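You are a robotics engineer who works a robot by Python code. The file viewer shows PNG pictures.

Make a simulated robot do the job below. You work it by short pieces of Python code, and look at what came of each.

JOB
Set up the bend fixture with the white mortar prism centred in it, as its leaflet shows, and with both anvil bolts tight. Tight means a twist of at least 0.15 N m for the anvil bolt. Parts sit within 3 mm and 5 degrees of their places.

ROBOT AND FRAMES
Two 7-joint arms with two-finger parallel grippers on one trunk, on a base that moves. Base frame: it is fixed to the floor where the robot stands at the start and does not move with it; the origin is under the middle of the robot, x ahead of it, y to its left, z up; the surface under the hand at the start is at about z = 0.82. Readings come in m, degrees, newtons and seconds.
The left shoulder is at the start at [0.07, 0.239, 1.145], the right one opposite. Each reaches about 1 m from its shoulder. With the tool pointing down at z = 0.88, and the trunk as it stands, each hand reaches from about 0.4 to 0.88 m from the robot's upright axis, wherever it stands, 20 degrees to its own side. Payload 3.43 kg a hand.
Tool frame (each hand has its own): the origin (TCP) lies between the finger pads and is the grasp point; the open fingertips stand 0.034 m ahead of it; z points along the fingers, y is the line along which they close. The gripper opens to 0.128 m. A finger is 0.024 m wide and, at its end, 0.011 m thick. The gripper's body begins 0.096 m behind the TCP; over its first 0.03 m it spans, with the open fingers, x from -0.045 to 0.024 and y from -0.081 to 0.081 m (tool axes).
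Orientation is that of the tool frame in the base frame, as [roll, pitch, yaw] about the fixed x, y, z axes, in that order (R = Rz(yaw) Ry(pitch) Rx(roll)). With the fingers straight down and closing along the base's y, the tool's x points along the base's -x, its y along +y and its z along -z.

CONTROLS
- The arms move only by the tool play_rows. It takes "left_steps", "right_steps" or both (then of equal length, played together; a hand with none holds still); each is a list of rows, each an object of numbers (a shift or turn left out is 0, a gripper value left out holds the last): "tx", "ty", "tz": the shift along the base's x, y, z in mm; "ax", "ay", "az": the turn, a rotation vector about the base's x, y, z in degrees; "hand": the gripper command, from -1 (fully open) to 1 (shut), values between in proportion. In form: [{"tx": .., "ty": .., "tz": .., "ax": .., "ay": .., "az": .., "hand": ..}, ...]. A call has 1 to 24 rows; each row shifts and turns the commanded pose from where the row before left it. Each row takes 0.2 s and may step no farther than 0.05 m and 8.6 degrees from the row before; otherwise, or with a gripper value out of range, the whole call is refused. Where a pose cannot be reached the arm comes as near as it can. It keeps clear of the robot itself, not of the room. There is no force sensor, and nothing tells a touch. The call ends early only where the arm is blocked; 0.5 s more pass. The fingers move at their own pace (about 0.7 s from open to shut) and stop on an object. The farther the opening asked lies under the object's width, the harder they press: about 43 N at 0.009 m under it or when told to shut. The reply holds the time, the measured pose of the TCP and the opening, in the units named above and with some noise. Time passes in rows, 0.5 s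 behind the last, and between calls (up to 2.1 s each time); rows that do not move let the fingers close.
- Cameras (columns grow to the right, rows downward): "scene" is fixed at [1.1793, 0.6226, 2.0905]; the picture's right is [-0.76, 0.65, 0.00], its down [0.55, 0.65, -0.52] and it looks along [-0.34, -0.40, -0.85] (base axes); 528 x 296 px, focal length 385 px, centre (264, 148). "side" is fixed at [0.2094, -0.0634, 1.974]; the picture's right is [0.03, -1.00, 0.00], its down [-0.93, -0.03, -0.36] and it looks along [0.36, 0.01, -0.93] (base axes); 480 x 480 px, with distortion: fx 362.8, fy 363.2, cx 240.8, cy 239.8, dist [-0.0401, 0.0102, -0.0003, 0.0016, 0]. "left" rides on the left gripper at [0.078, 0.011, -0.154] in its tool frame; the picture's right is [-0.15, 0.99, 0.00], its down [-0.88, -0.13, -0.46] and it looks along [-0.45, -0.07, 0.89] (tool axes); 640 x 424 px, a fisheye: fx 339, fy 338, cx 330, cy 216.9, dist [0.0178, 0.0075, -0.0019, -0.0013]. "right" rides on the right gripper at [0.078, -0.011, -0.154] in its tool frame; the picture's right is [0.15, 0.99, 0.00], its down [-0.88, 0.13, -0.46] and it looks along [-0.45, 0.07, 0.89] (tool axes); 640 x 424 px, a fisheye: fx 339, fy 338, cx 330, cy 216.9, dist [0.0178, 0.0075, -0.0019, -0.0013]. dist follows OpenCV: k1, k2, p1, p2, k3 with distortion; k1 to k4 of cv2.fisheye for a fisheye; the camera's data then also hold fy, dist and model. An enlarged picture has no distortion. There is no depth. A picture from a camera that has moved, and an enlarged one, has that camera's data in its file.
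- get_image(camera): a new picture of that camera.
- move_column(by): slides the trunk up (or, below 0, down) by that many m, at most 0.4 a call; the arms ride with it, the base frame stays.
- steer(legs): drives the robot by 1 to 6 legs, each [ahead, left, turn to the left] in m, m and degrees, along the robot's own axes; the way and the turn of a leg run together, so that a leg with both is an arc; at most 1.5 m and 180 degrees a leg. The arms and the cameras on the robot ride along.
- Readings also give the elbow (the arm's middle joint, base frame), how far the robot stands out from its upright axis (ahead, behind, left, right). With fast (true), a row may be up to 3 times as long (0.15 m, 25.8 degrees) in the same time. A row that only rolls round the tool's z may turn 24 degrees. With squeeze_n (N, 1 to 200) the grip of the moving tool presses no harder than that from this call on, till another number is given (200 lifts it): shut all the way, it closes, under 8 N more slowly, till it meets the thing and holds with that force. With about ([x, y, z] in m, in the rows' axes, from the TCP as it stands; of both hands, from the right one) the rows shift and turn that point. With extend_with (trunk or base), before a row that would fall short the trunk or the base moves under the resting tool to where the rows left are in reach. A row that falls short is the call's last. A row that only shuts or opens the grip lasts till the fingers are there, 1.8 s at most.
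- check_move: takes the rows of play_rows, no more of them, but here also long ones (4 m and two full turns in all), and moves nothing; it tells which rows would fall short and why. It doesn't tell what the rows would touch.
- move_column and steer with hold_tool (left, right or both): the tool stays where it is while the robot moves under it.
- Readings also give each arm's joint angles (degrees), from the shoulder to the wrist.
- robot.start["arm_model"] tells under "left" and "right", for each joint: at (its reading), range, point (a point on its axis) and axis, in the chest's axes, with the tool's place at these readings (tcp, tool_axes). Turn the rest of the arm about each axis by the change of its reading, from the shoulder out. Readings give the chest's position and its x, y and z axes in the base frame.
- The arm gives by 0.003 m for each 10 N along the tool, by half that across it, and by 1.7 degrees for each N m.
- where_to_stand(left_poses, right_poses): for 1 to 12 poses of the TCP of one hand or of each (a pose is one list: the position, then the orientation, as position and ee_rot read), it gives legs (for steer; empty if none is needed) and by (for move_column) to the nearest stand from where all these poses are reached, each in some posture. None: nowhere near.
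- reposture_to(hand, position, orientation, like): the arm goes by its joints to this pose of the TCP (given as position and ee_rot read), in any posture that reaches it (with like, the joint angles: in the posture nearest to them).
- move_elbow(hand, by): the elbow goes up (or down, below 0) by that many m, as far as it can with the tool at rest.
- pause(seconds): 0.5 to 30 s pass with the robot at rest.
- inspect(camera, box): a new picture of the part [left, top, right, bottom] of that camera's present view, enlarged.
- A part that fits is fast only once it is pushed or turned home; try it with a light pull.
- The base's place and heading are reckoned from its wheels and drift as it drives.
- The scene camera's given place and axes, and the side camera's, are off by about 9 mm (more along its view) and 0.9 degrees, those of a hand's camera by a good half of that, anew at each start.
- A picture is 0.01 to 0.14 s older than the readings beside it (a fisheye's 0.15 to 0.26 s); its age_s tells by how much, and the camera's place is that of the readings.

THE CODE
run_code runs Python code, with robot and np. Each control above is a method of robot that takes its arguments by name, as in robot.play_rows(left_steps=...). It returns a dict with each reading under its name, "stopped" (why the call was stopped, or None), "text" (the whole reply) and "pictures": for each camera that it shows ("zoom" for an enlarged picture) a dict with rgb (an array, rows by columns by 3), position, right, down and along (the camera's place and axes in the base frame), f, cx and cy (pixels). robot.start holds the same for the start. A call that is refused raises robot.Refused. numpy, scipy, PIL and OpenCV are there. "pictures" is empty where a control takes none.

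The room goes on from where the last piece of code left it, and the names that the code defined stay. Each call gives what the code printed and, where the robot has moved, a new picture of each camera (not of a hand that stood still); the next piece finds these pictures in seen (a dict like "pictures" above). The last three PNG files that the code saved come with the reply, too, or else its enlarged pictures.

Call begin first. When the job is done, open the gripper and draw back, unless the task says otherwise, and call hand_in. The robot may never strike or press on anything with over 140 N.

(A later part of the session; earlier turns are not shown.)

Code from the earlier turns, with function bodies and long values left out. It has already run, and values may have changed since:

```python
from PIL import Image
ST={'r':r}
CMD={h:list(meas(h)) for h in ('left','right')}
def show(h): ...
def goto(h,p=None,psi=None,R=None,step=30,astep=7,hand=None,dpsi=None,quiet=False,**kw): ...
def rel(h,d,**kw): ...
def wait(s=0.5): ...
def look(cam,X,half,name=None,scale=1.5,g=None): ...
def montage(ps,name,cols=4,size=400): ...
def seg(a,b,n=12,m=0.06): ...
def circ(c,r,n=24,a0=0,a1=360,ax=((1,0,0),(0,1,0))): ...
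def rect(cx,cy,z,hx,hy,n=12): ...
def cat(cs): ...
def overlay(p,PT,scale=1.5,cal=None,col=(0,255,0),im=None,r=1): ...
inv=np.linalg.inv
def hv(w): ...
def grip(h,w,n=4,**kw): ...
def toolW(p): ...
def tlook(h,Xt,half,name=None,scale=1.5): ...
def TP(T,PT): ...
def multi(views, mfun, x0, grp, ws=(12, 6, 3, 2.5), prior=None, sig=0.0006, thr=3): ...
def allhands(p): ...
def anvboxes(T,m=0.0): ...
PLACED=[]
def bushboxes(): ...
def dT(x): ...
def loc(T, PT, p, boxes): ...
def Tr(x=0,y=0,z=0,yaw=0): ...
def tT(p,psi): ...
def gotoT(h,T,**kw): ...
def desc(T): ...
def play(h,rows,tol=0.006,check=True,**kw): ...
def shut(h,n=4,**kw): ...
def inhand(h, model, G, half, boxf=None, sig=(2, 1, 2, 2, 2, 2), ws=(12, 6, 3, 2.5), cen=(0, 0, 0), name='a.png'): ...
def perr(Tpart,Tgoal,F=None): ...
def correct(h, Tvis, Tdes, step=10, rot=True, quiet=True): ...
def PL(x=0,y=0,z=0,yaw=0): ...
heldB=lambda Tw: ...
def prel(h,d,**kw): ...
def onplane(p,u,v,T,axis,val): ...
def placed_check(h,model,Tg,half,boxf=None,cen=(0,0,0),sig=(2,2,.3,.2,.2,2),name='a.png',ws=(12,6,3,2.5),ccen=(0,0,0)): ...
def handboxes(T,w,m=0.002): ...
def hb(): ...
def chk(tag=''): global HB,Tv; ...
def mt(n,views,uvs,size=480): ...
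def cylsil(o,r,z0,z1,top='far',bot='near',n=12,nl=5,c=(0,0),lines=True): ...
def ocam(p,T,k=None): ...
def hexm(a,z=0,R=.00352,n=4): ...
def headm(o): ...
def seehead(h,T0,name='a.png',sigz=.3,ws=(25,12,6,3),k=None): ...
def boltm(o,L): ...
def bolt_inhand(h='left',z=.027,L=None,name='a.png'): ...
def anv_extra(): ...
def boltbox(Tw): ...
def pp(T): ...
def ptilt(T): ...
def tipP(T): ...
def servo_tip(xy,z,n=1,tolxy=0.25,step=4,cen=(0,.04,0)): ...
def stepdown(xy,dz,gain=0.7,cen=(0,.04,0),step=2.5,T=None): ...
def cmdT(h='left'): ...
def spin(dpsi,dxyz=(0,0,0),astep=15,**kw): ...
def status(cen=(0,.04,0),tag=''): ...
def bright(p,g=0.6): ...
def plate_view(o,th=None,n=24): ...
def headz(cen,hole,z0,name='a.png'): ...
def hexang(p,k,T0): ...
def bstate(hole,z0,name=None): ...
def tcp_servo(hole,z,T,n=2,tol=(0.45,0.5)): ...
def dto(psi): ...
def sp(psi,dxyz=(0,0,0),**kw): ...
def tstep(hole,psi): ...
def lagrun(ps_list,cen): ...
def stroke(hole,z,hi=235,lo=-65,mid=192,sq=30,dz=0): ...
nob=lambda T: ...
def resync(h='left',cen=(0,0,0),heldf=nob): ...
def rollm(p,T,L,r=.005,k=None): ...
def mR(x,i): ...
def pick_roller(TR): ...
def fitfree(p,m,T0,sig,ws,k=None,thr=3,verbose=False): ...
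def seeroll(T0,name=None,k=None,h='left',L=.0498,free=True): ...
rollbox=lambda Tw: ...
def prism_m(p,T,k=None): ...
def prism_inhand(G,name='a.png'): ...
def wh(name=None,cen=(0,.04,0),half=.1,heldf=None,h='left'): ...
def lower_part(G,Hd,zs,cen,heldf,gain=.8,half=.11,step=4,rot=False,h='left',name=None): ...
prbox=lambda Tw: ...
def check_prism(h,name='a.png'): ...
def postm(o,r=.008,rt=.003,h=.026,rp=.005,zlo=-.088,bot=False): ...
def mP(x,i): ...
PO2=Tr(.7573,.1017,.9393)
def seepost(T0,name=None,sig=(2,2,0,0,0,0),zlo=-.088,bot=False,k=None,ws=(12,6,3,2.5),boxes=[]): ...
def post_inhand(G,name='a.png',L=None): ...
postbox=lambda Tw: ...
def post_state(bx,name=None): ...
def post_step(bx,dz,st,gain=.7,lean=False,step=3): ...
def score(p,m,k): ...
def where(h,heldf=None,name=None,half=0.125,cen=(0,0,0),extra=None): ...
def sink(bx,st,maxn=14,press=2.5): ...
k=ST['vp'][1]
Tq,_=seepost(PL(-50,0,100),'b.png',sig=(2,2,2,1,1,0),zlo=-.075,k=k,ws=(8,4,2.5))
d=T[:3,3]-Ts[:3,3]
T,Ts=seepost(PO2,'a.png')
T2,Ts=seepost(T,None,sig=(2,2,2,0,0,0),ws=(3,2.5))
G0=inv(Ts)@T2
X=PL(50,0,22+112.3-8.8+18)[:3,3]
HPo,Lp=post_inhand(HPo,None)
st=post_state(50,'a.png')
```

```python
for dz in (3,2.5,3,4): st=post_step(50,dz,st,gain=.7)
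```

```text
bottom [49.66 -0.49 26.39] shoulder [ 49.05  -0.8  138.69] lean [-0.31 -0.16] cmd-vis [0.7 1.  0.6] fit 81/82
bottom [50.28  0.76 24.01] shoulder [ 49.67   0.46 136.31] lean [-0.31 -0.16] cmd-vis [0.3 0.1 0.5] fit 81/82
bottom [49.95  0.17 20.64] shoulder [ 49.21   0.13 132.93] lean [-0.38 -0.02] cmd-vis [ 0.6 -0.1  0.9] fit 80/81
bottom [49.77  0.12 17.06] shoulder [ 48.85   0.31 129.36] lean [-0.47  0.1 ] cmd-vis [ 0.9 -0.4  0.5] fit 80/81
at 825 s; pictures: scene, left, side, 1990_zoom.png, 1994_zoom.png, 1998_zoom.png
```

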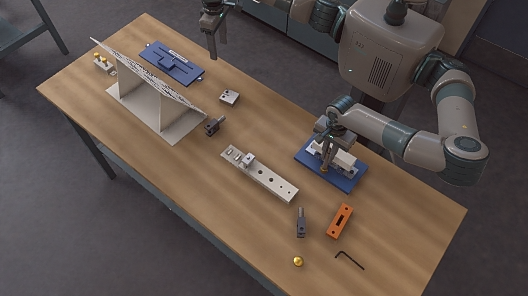

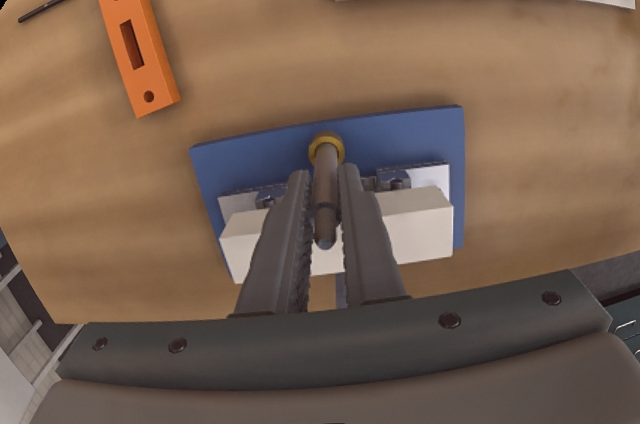

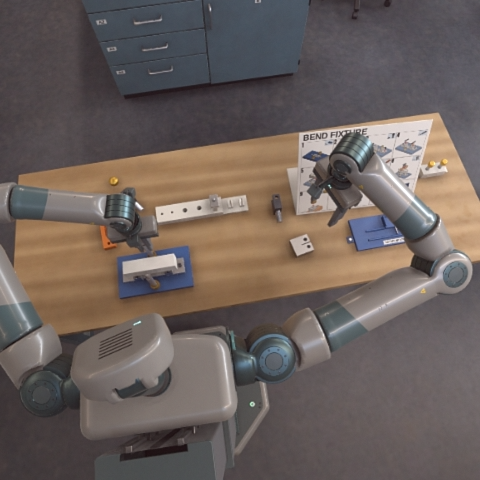

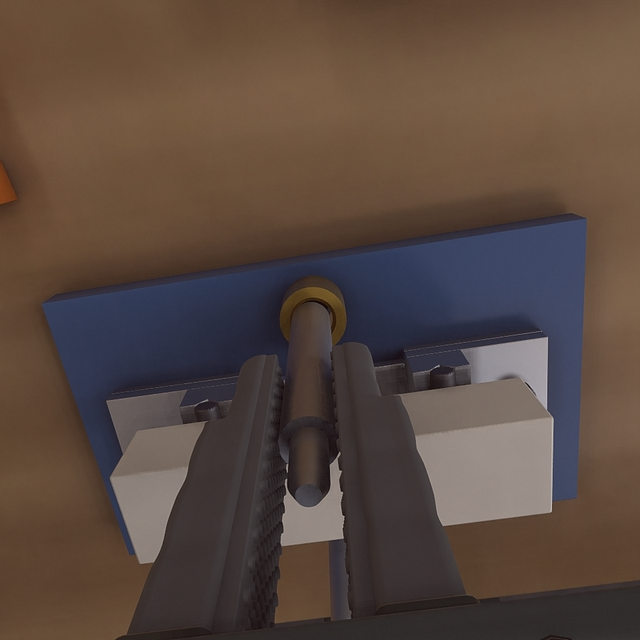

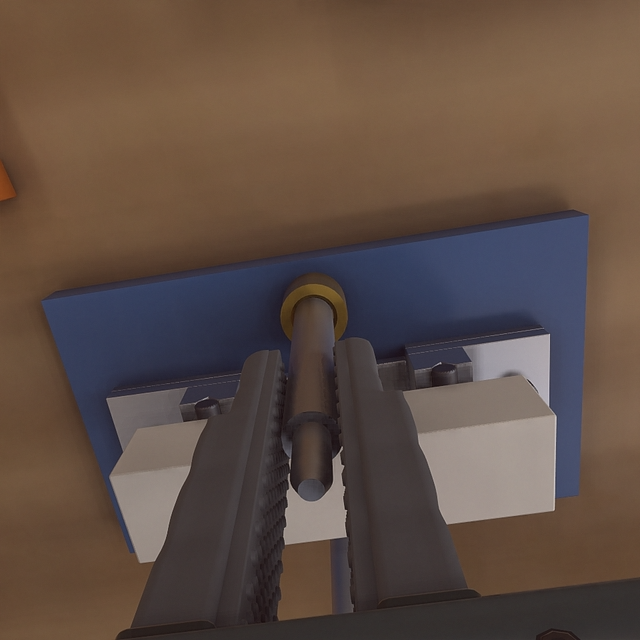

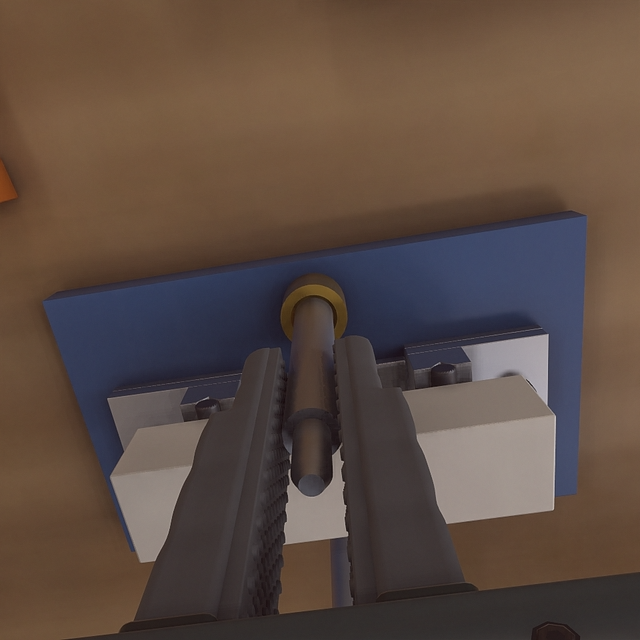

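```python
st=sink(50,st)
p=tlook('left',(0,0,.05),.08,'a.png')
```

```text
bottom [49.79  0.11 13.53] shoulder [ 48.95   0.37 125.83] lean [-0.43  0.13] cmd-vis [ 0.9 -0.4 -0. ] fit 80/81
bottom [49.81  0.12  8.99] shoulder [ 48.88   0.34 121.29] lean [-0.48  0.11] cmd-vis [ 1.  -0.4  0.5] fit 79/80
bottom [49.86  0.14  4.55] shoulder [ 48.89  -0.31 116.84] lean [-0.49 -0.23] cmd-vis [1.1 0.1 1. ] fit 79/80
bottom [49.76  0.09  2.93] shoulder [ 49.52   0.34 115.23] lean [-0.12  0.13] cmd-vis [ 0.5 -0.5  0.6] fit 79/80
bottom [49.73  0.1   0.58] shoulder [ 49.51   0.3  112.88] lean [-0.11  0.11] cmd-vis [ 0.6 -0.5  0.9] fit 79/80
bottom [49.77 -0.02 -0.89] shoulder [ 49.51  -0.   111.41] lean [-0.13  0.01] cmd-vis [ 0.7 -0.3  0.4] fit 78/79
bottom [49.76  0.01 -3.27] shoulder [ 49.52   0.24 109.03] lean [-0.12  0.12] cmd-vis [ 0.8 -0.5  0.8] fit 77/78
bottom [49.92 -0.32 -5.67] shoulder [ 49.9   -0.33 106.63] lean [-0.01 -0.01] cmd-vis [0.5 0.1 1.2] fit 76/77
bottom [49.88  0.1  -6.97] shoulder [ 49.83   0.26 105.33] lean [-0.03  0.08] cmd-vis [ 0.6 -0.4  0.5] fit 77/78
bottom [49.73  0.04 -9.4 ] shoulder [ 49.52   0.18 102.9 ] lean [-0.11  0.07] cmd-vis [ 0.9 -0.4  0.9] fit 77/78
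bottom [ 49.78  -0.01 -10.5 ] shoulder [ 49.56   0.3  101.8 ] lean [-0.11  0.16] cmd-vis [ 0.9 -0.5  0. ] fit 75/76
bottom [ 49.73  -0.05 -12.36] shoulder [49.68 -0.26 99.94] lean [-0.02 -0.11] cmd-vis [ 0.9  0.  -0.1] fit 75/76
bottom [ 49.74  -0.09 -12.36] shoulder [49.5  -0.15 99.94] lean [-0.12 -0.03] cmd-vis [ 1.1 -0.  -2.1] fit 75/76
at 841 s; pictures: scene, left, side, a.png
```

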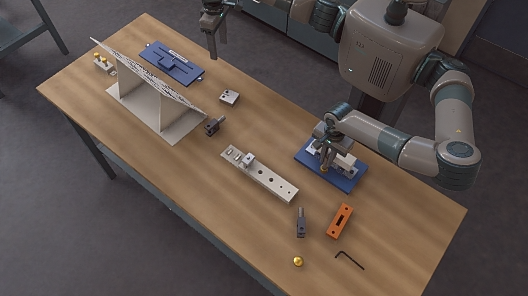

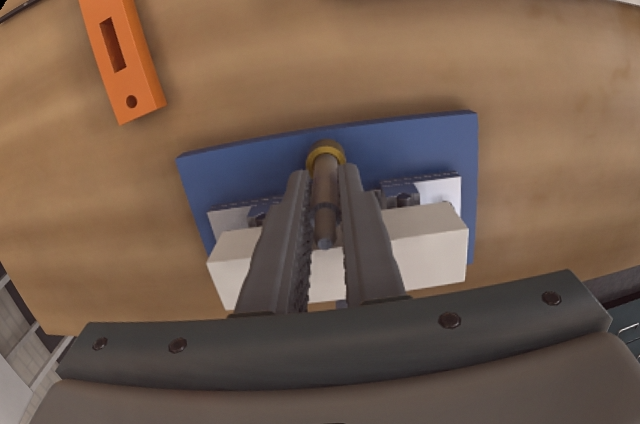

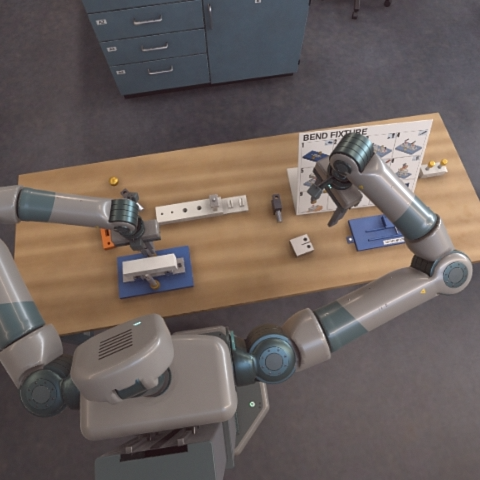

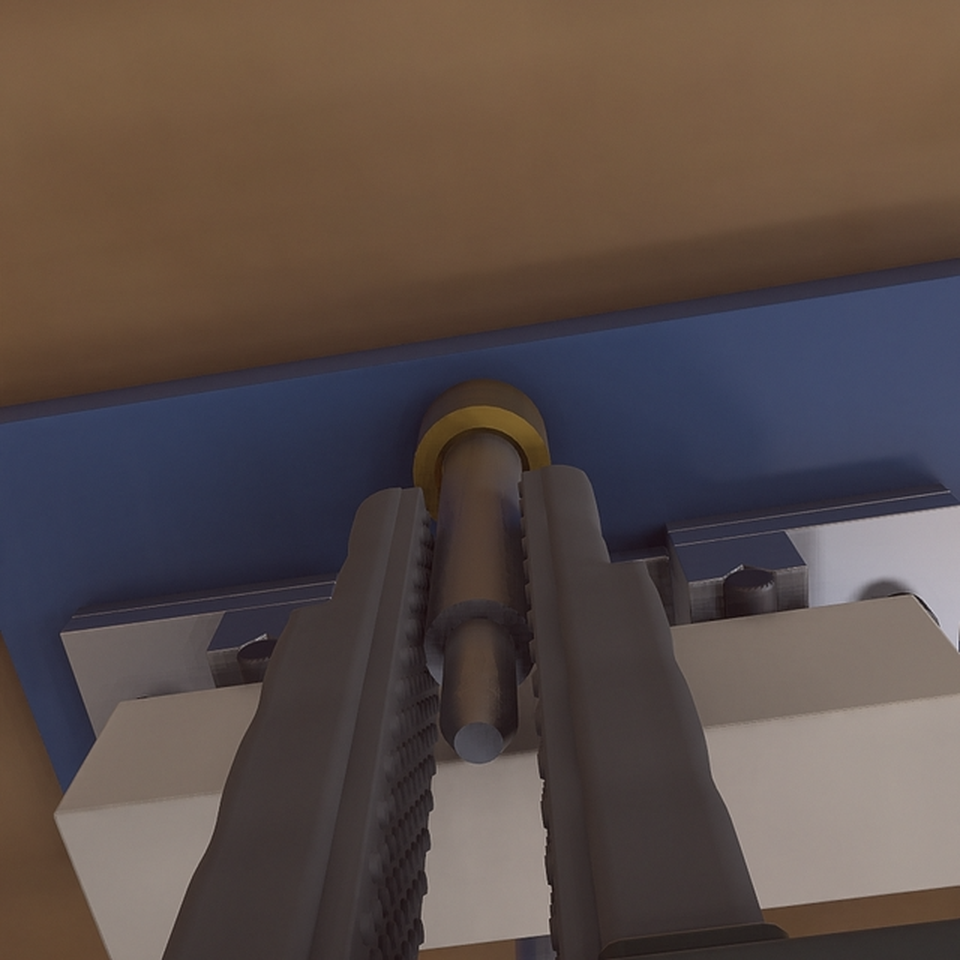

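```python
st=post_step(50,2,st,gain=0,step=1)
prel('left',(0,0,3.8),step=2); grip('left',0.032); rel('left',(0,0,80))
PLACED.append((PL(50,0,100),(-.009,-.009,-.1),(.009,.009,.026)))
wait(.5)
T,s_=wh('b.png',cen=(.02,0,.02),half=.125,heldf=nob); print(s_,pp(T),pp(cmdT()))
print(seepost(PL(50,0,100),sig=(2,2,2,1,1,0),zlo=-.075,k=ST['vp'][1]))
show('left')
```

```text
bottom [ 49.75  -0.09 -12.39] shoulder [49.56 -0.11 99.91] lean [-0.1  -0.01] cmd-vis [ 1.1 -0.1 -4.1] fit 75/76
left p [0.5716 0.2423 1.014 ] psi -168.50 tilt [ 0.24 -0.16] open 0.0322 err(mm) [-2.61 -0.1   0.92] q [ 116.5   26.  -102.4  124.8  -70.6   76.6   95.4] stop None
fit 85/86 [ 47.4288  -0.3865 170.7508] [ 50.0865  -0.2587 170.7839]
n 76 med|r| 0.09 px inl 0.99
(array([[ 0.9784, -0.2067,  0.0002,  0.5739],
       [ 0.2067,  0.9784,  0.0002,  0.2426],
       [-0.0003, -0.0001,  1.    ,  0.9429],
       [ 0.    ,  0.    ,  0.    ,  1.    ]]), array([[ 0.9798,  0.2   ,  0.0028,  0.5713],
       [ 0.2   , -0.9798, -0.002 ,  0.2418],
       [ 0.0023,  0.0025, -1.    ,  1.013 ],
       [ 0.    ,  0.    ,  0.    ,  1.    ]]))
left p [0.5718 0.2422 1.0139] psi -168.50 tilt [ 0.24 -0.16] open 0.0322 err(mm) [-2.41 -0.2   0.82] q [ 116.5   26.  -102.4  124.8  -70.6   76.6   95.4] stop None
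at 845 s; pictures: scene, left, side, b.png
```

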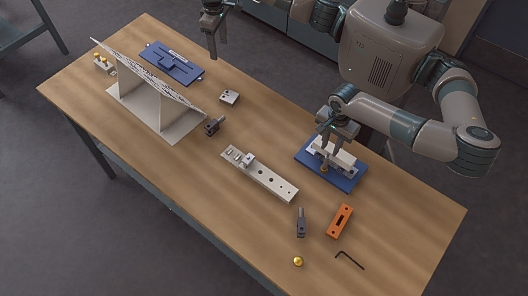

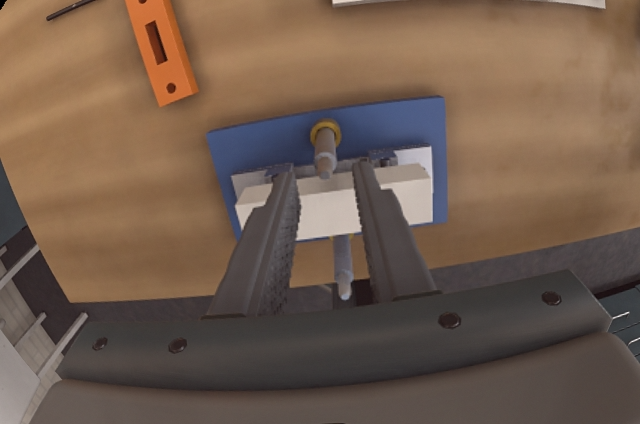

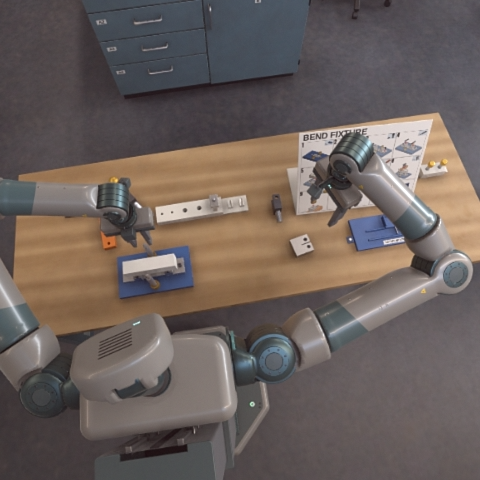

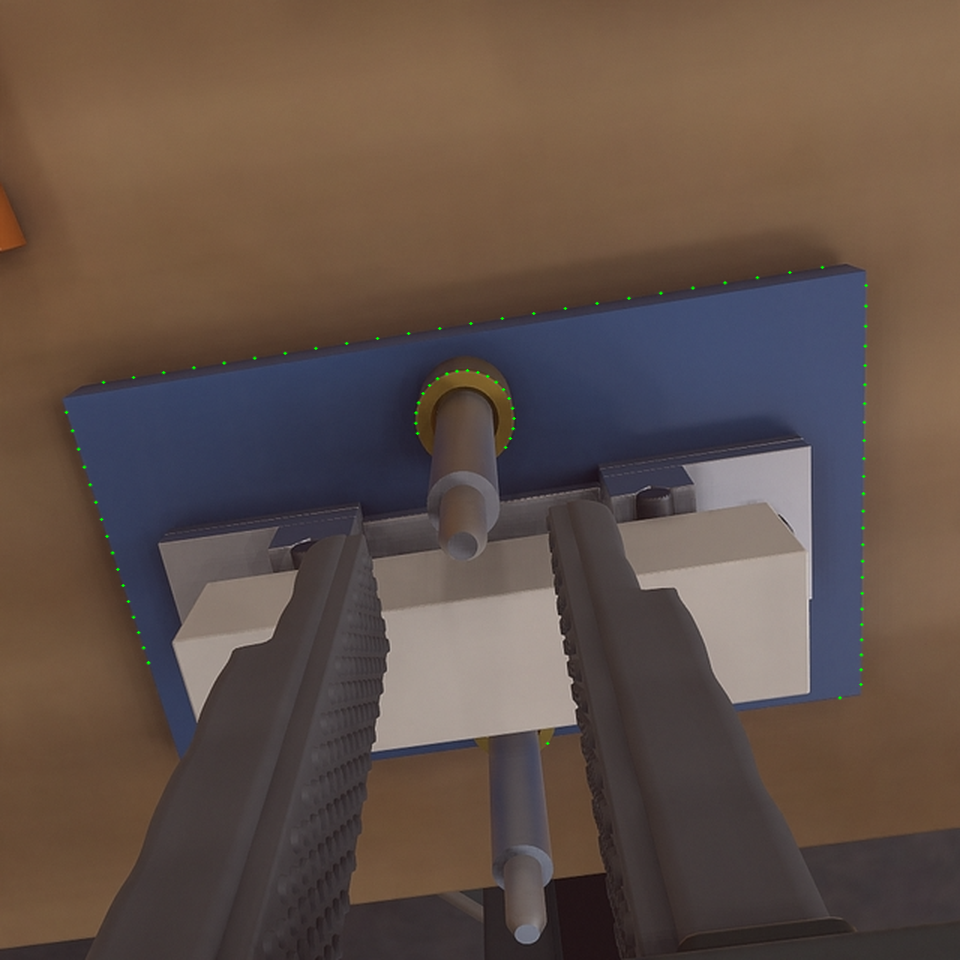

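View /workdir/runs/start0/leaf.png

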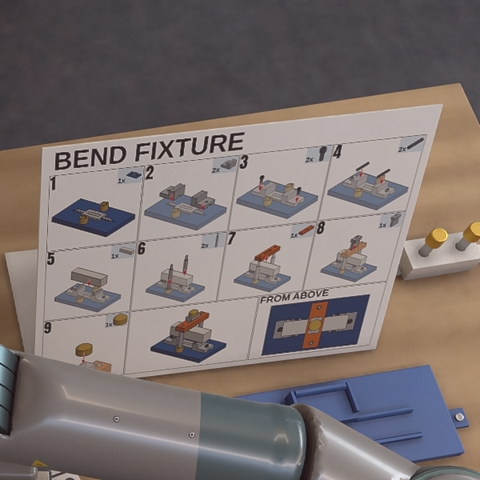

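View /workdir/runs/start0/f1.png

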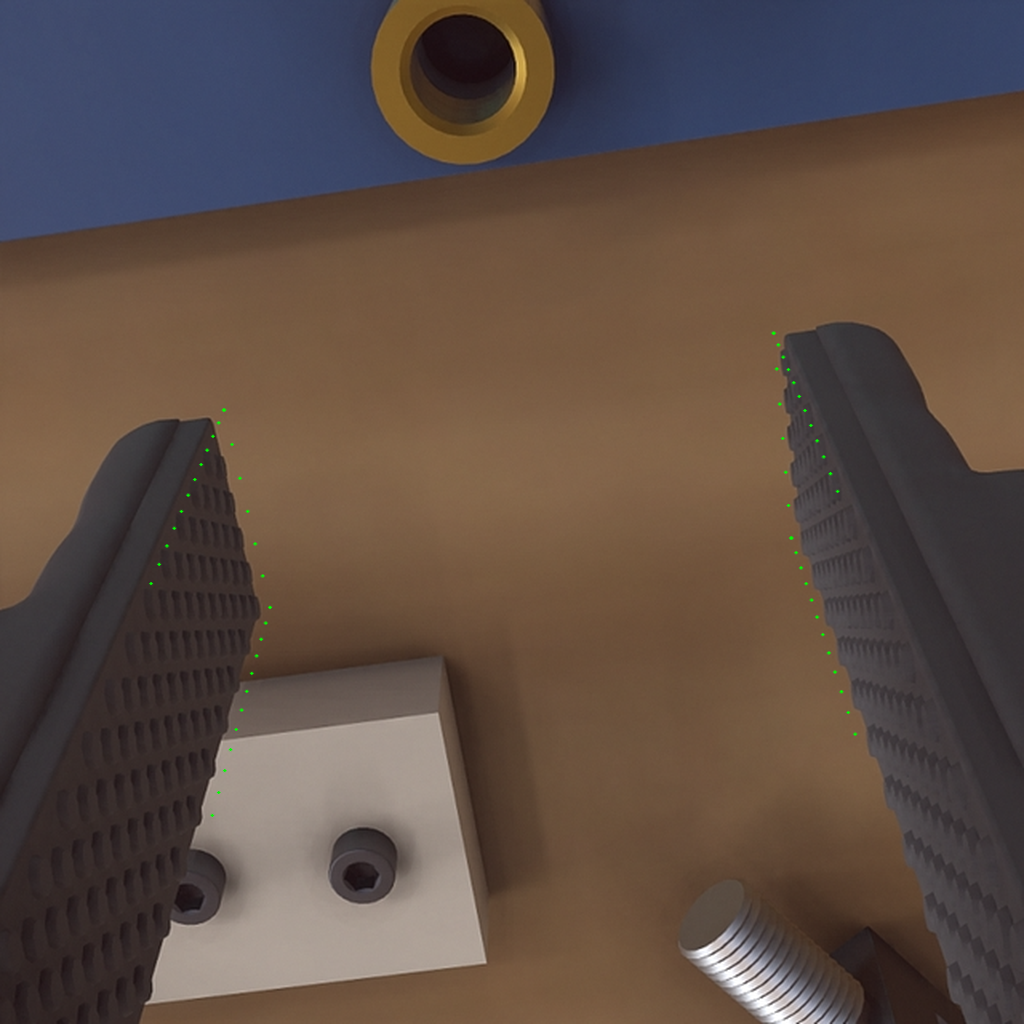

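View /workdir/runs/start0/f2.png

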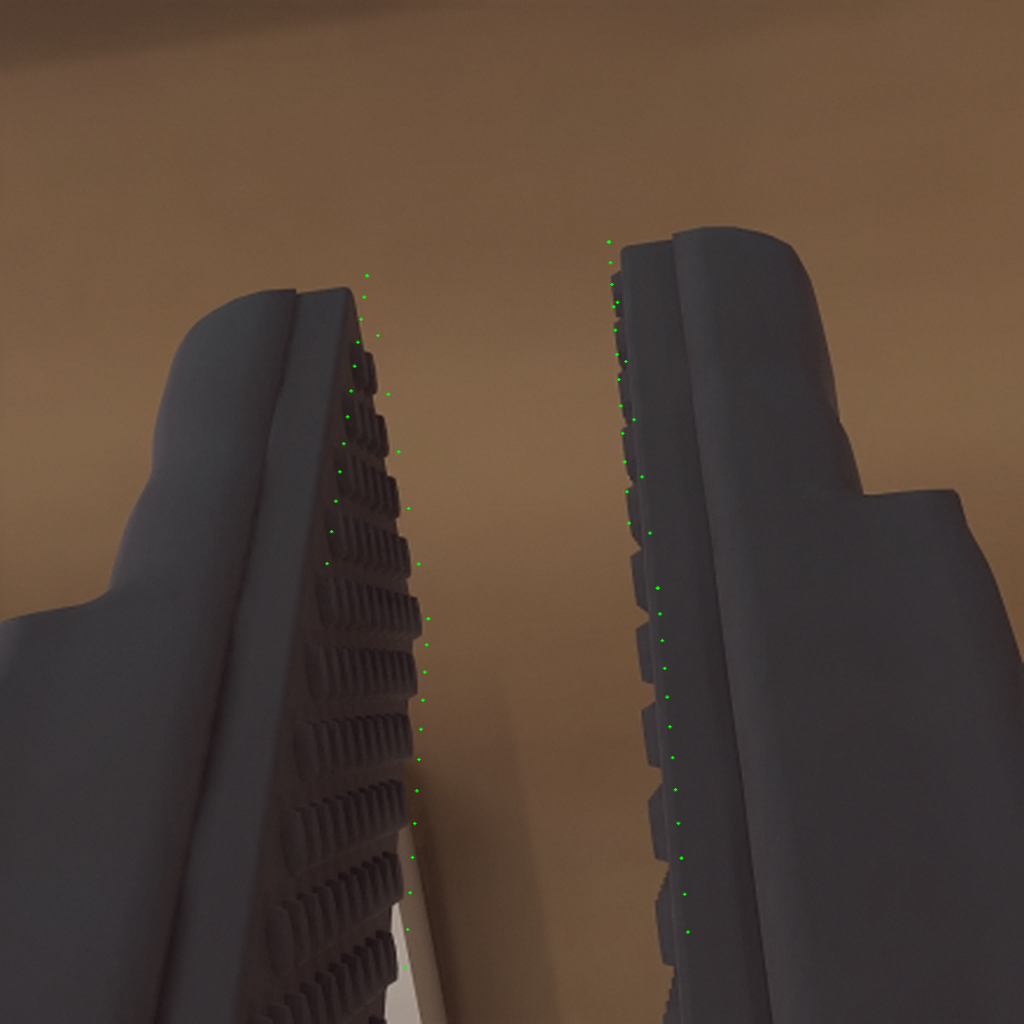

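```python
import os
fs=sorted(os.listdir('pics')); print(len(fs),fs[:60])
```

```text
2646 ['000_left.json', '000_left.png', '000_right.json', '000_right.png', '000_scene.json', '000_scene.png', '000_side.json', '000_side.png', '001_left.json', '001_left.png', '001_right.json', '001_right.png', '001_scene.json', '001_scene.png', '001_side.json', '001_side.png', '002_zoom.json', '002_zoom.png', '003_zoom.json', '003_zoom.png', '004_zoom.json', '004_zoom.png', '005_zoom.json', '005_zoom.png', '006_zoom.json', '006_zoom.png', '007_zoom.json', '007_zoom.png', '008_zoom.json', '008_zoom.png', '009_zoom.json', '009_zoom.png', '010_zoom.json', '010_zoom.png', '011_zoom.json', '011_zoom.png', '020_left.json', '020_left.png', '021_left.json', '021_left.png', '021_right.json', '021_right.png', '021_scene.json', '021_scene.png', '021_side.json', '021_side.png', '032_left.json', '032_left.png', '032_right.json', '032_right.png', '032_scene.json', '032_scene.png', '032_side.json', '032_side.png', '033_zoom.json', '033_zoom.png', '034_zoom.json', '034_zoom.png', '035_zoom.json', '035_zoom.png']
at 845 s; pictures: none, as the robot has not moved
```

```python
zs=[f for f in fs if f.endswith('_zoom.png') and len(f.split('_')[0])==3][:24]; print(zs)
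montage([Image.open('pics/'+f).convert('RGB') for f in zs],'a.png',6,250)
```

```text
['002_zoom.png', '003_zoom.png', '004_zoom.png', '005_zoom.png', '006_zoom.png', '007_zoom.png', '008_zoom.png', '009_zoom.png', '010_zoom.png', '011_zoom.png', '033_zoom.png', '034_zoom.png', '035_zoom.png', '047_zoom.png', '048_zoom.png', '054_zoom.png', '058_zoom.png', '062_zoom.png', '066_zoom.png', '070_zoom.png', '074_zoom.png', '078_zoom.png', '082_zoom.png', '086_zoom.png']
at 845 s; pictures: a.png
```

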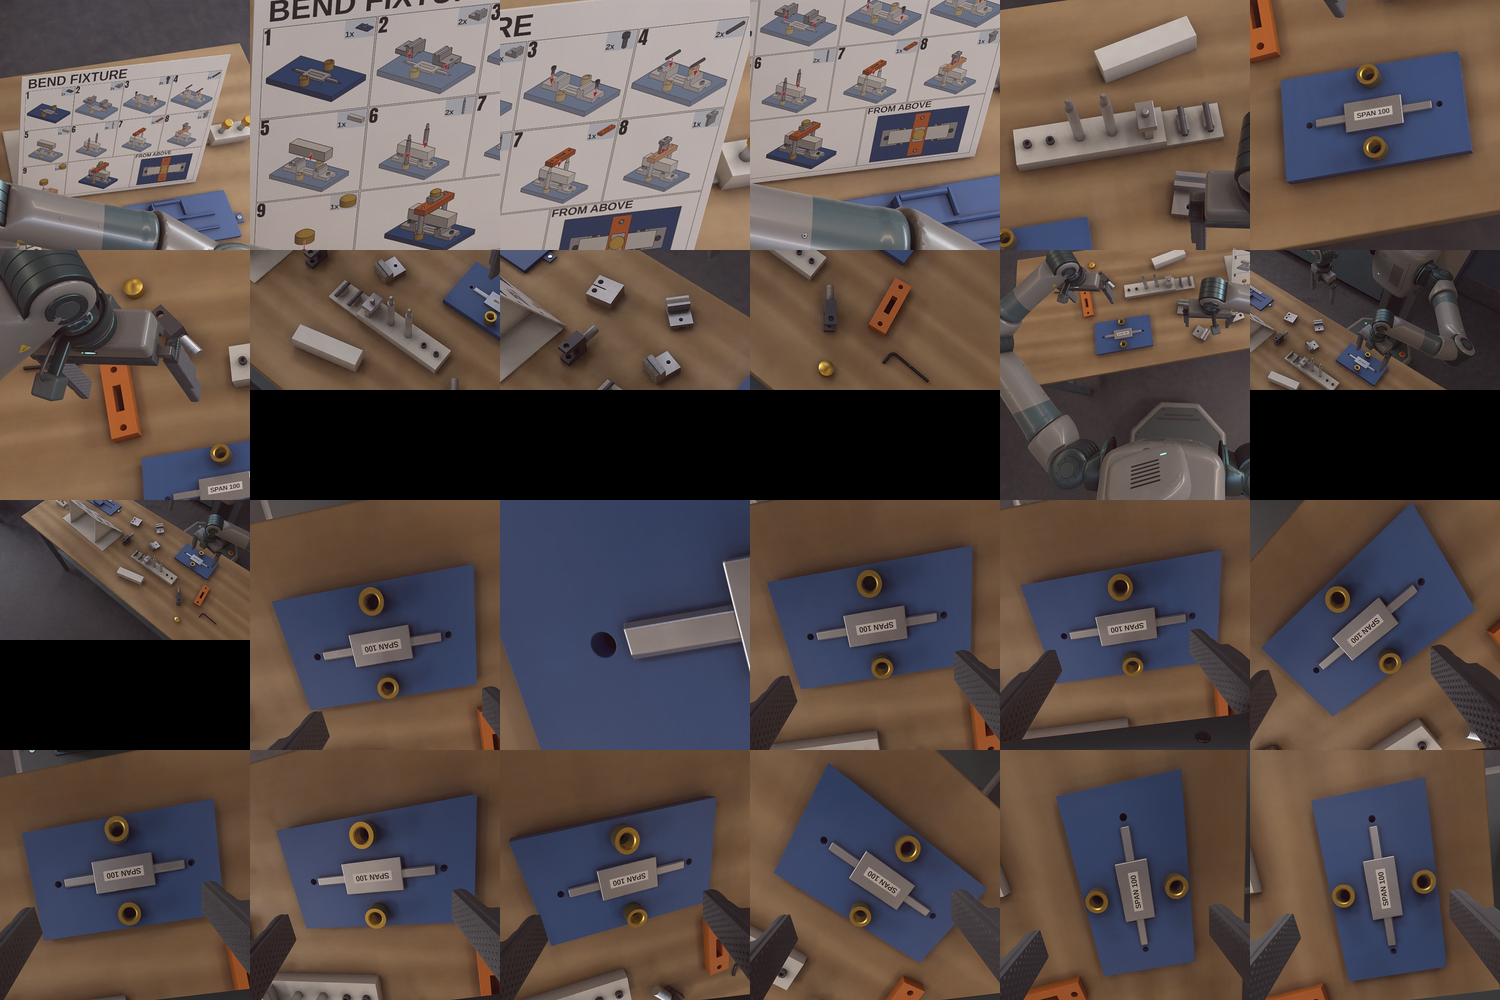

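```python
a=Image.open('pics/004_zoom.png').convert('RGB'); b=Image.open('pics/003_zoom.png').convert('RGB'); c=Image.open('pics/005_zoom.png').convert('RGB'); print(a.size)
s=a.size[0]/250
cr=lambda im,x,y,w: im.crop([int(v*s) for v in (x,y,x+w,y+w)])
montage([cr(a,10,110,115),cr(a,115,105,115),cr(b,110,150,110),cr(c,115,80,120)],'a.png',2,600)
```

```text
(480, 480)
at 845 s; pictures: a.png
```

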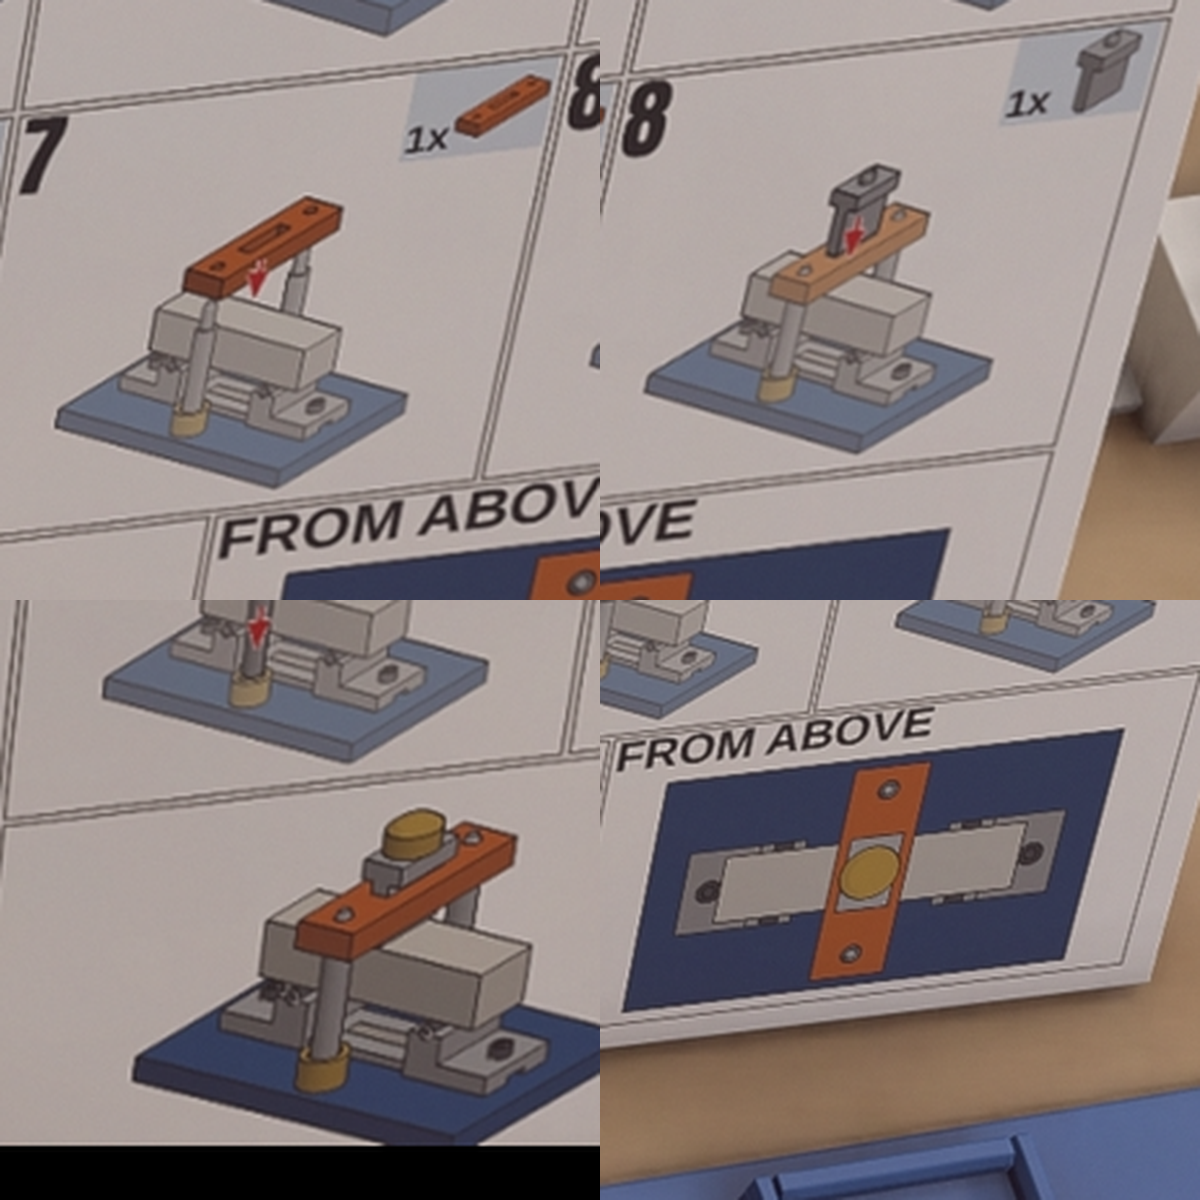

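```python
rel('left',(0,0,35),quiet=True); grip('left',0.07)
CB=np.array([.66,.41,.83]); VB=[]
goto('left',(.645,.405,1.03),psi=195); wait(.5); VB.append(look('left',CB,.085))
goto('left',(.70,.42,1.0),psi=195); wait(.5); VB.append(look('left',CB,.085))
goto('left',(.66,.43,1.0),psi=150); wait(.5); VB.append(look('left',CB,.085))
goto('left',(.66,.42,1.0),psi=105); wait(.5); VB.append(look('left',CB,.085))
montage(VB,'a.png',2,640)
```

```text
left p [0.6447 0.4067 1.0285] psi -165.40 tilt [-0.05  0.19] open 0.0703 err(mm) [-0.3  1.7 -1.5] q [ 115.8   43.1 -105.6  112.5  -72.1   85.3   70.7] stop None
left p [0.6973 0.4209 0.9979] psi -165.40 tilt [-0.17  0.27] open 0.0703 err(mm) [-2.7  0.9 -2.1] q [ 110.9   40.3 -106.3  103.   -75.3   84.2   64.2] stop None
left p [0.6589 0.4303 0.9982] psi 149.50 tilt [0.38 0.24] open 0.0703 err(mm) [-1.1  0.3 -1.8] q [ 109.9   45.3 -102.8  110.6  -77.    86.5   22.9] stop None
left p [0.6597 0.4224 0.9988] psi 104.40 tilt [ 0.27 -0.24] open 0.0703 err(mm) [-0.3  2.4 -1.2] q [ 108.2   44.8 -100.3  110.7  -77.2   87.6  -20.9] stop None
at 856 s; pictures: scene, left, side, a.png
```

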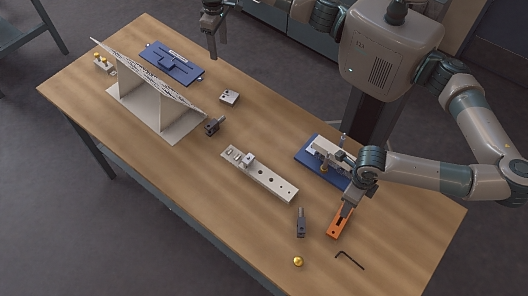

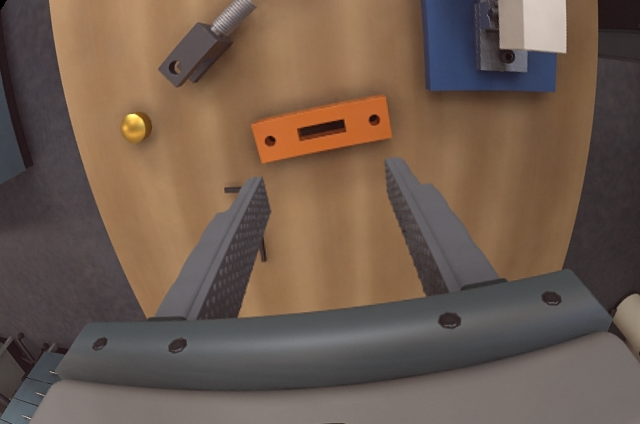

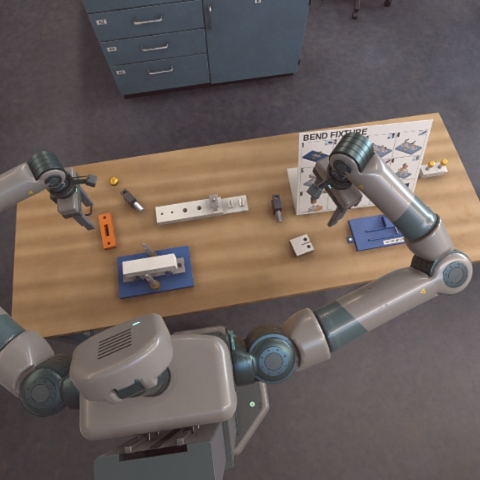

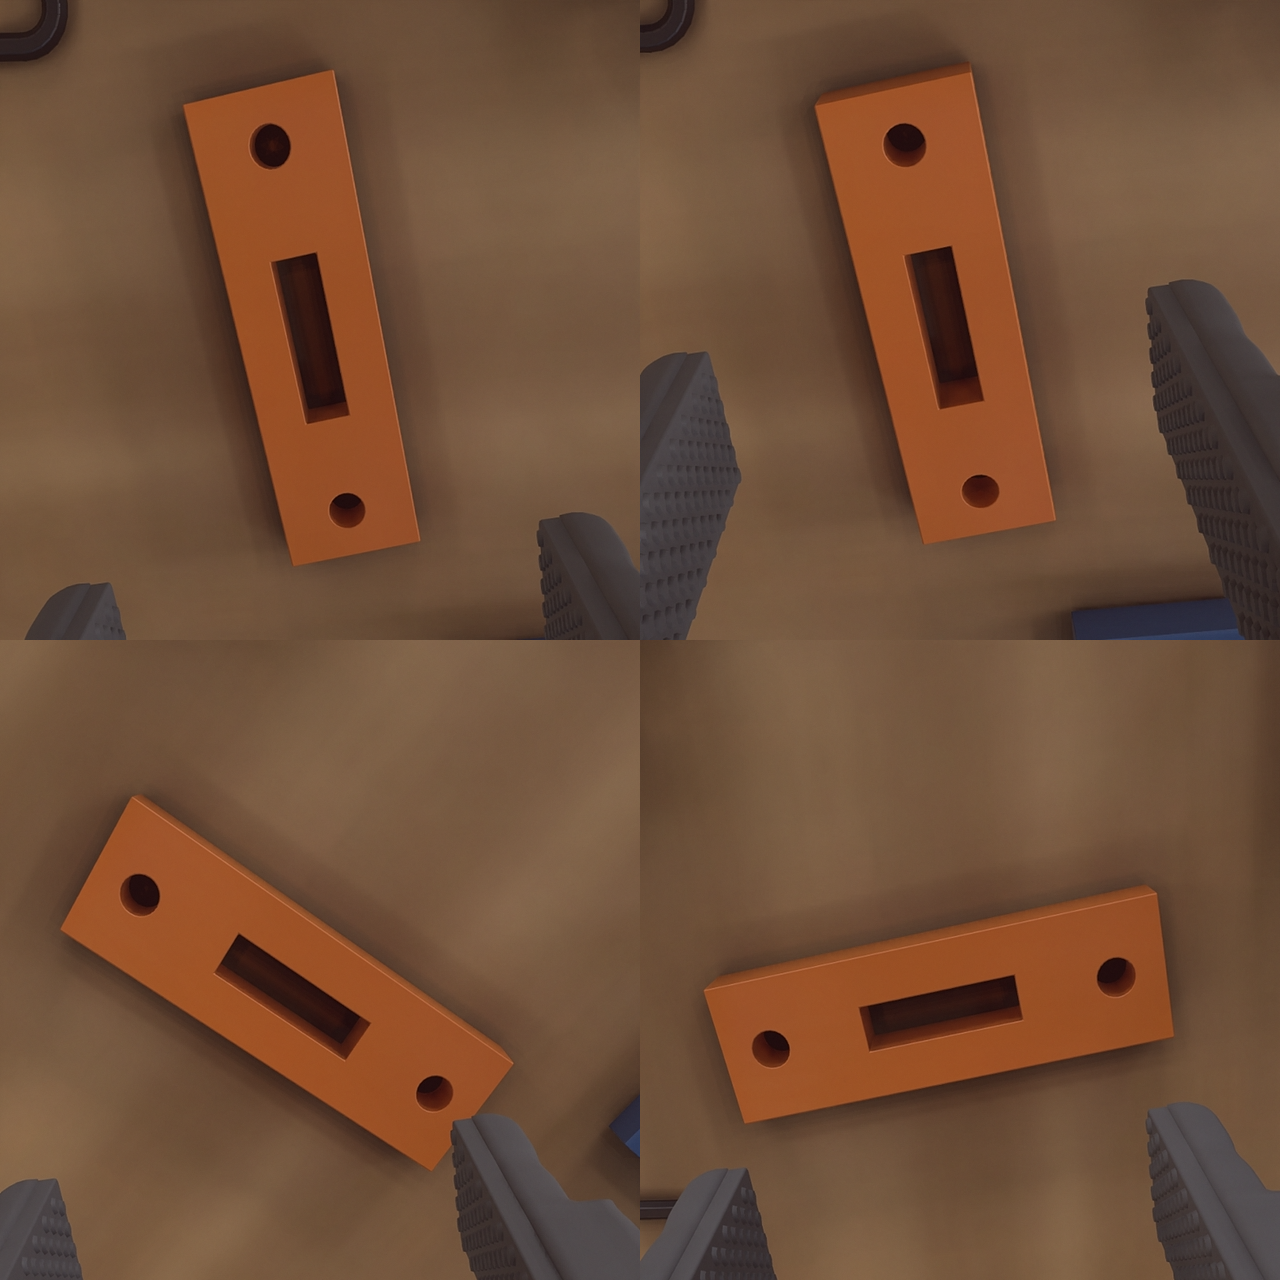

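```python
A=mt('A',VB,[(184,104),(815,105),(61,930),(745,1123)],640)
B=mt('B',VB,[(334,70),(972,72),(133,797),(705,991)],640)
C=mt('C',VB,[(420,541),(1055,520),(513,1063),(1157,893)],640)
D=mt('D',VB,[(293,566),(924,544),(432,1172),(1174,1036)],640)
c0=(A+B+C+D)/4; ax=(A+B-C-D)/2; yaw0=np.degrees(np.arctan2(ax[1],ax[0])); print(c0,yaw0,np.linalg.norm(ax),np.linalg.norm(A-B),np.linalg.norm(C-D))
def brm(hl,hw,hs,rh,sl,sw):
    return cat(rect(0,0,0,hl,hw,14)+[circ((hs,0,0),rh,20),circ((-hs,0,0),rh,20)]+rect(0,0,0,sl,sw,8))
```

```text
A [719.2 452.9 842.5] [0.8 0.7 0.4 0.5]
B [731.1 415.3 843.2] [0.9 0.7 0.3 0.8]
C [610.5 376.2 843. ] [1.  0.6 0.2 0.5]
D [598.2 413.5 843.1] [0.8 0.6 0.3 0.5]
[0.6647 0.4145 0.8429] 18.02608784130665 0.12702756352973824 0.03941731008008175 0.039284714203406554
at 856 s; pictures: none, as the robot has not moved
```

```python
def mf(x,i): return TP(Tr(x[0]/1000,x[1]/1000,x[2]/1000,x[3]),brm(*(x[4:10]/1000)))
x,ks=multi(VB,mf,np.r_[c0*1000,yaw0,63.5,19.6,50,5.3,22.3,6.2],[0,1,2,3],ws=(8,4,2.5,2.5)); print(x.round(2))
montage([overlay(p,mf(x,i),1,ks[i]) for i,p in enumerate(VB)],'a.png',2,640)
XB=x.copy(); KB=ks
```

```text
n 521 med|r| 0.08 px inl 1.00
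[665.08 414.6  842.79  18.06  63.63  19.86  49.8    5.31  22.29   6.3 ]
at 856 s; pictures: a.png
```

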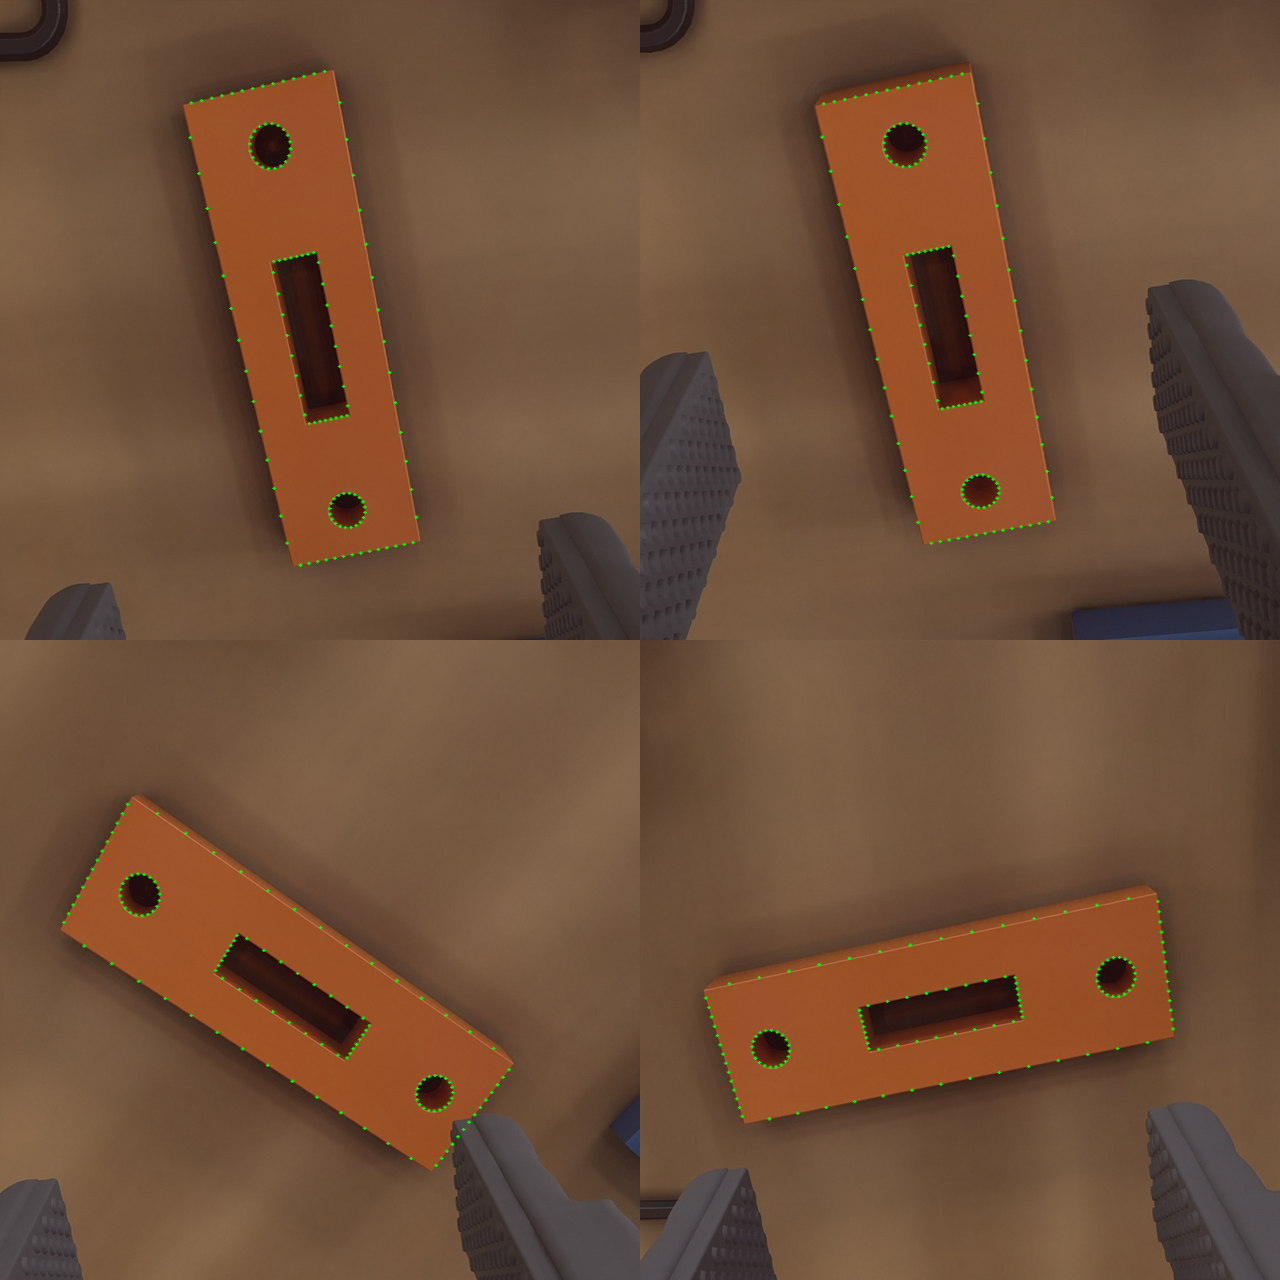

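```python
def mf2(x,i):
    T=Tr(x[0]/1000,x[1]/1000,x[2]/1000,x[3]); hl,hw,rh,sl,sw,th=x[4:10]/1000
    cs=[brm(hl,hw,.05,rh,sl,sw)]
    if i==1: cs.append(seg((hl,-hw,-th),(hl,hw,-th),10))
    if i in(2,3): cs.append(seg((-hl,-hw,-th),(hl,-hw,-th),20))
    return TP(T,cat(cs))
for th0 in (16,20):
    x,ks=multi(VB,mf2,np.r_[XB[:2],841.5,XB[3],63.9,19.95,5.33,22.4,6.3,th0],[0,1,2,3],ws=(5,3,2.5,2.5)); print(x.round(2))
XB2=x.copy(); BRM=brm(x[4]/1000,x[5]/1000,.05,x[6]/1000,x[7]/1000,x[8]/1000); TB=Tr(*(x[:3]/1000),x[3])
montage([overlay(p,mf2(x,i),1,ks[i]) for i,p in enumerate(VB)][1:],'b.png',3,500)
goto('left',(TB[0,3],TB[1,3],.98),psi=150,quiet=True); goto('left',(TB[0,3],TB[1,3],.93),psi=180+XB2[3],hand=hv(.062)); wait(.5)
def seebr(T0,name=None,sig=(3,3,2,0,0,2),k=None,ws=(12,6,3,2.5),half=.08,boxes=[]):
    p=look('left',T0[:3,3],half); m=loc(T0,BRM,p,allhands(p)+boxes)
    T=fitfree(p,m,T0,sig,ws,k,thr=2,verbose=True)
    if name: overlay(p,TP(T,m),1.5,k).save(name)
    return T,toolW(p)
T,Tw=seebr(TB,'a.png'); print(desc(T),'| tool in part',desc(inv(T)@Tw))
```

```text
n 571 med|r| 0.09 px inl 1.00
[664.8  414.7  841.53  18.06  63.89  19.93   5.33  22.38   6.33  18.61]
n 571 med|r| 0.09 px inl 1.00
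[664.8  414.7  841.53  18.06  63.89  19.93   5.33  22.38   6.33  18.61]
left p [0.6637 0.4159 0.9294] psi -162.20 tilt [-0.32  0.  ] open 0.0614 err(mm) [-1.1  1.2 -0.6] q [ 106.5   42.9 -108.8  111.2  -81.4   78.9   73.3] stop None
n 132 med|r| 0.08 px inl 1.00
p [665.13 414.07 841.12] yaw 18.11 tilt [0. 0.] | tool in part p [-1.73  0.46 87.93] yaw -0.35 tilt [-0.12  0.17]
at 860 s; pictures: scene, left, side, b.png, a.png
```

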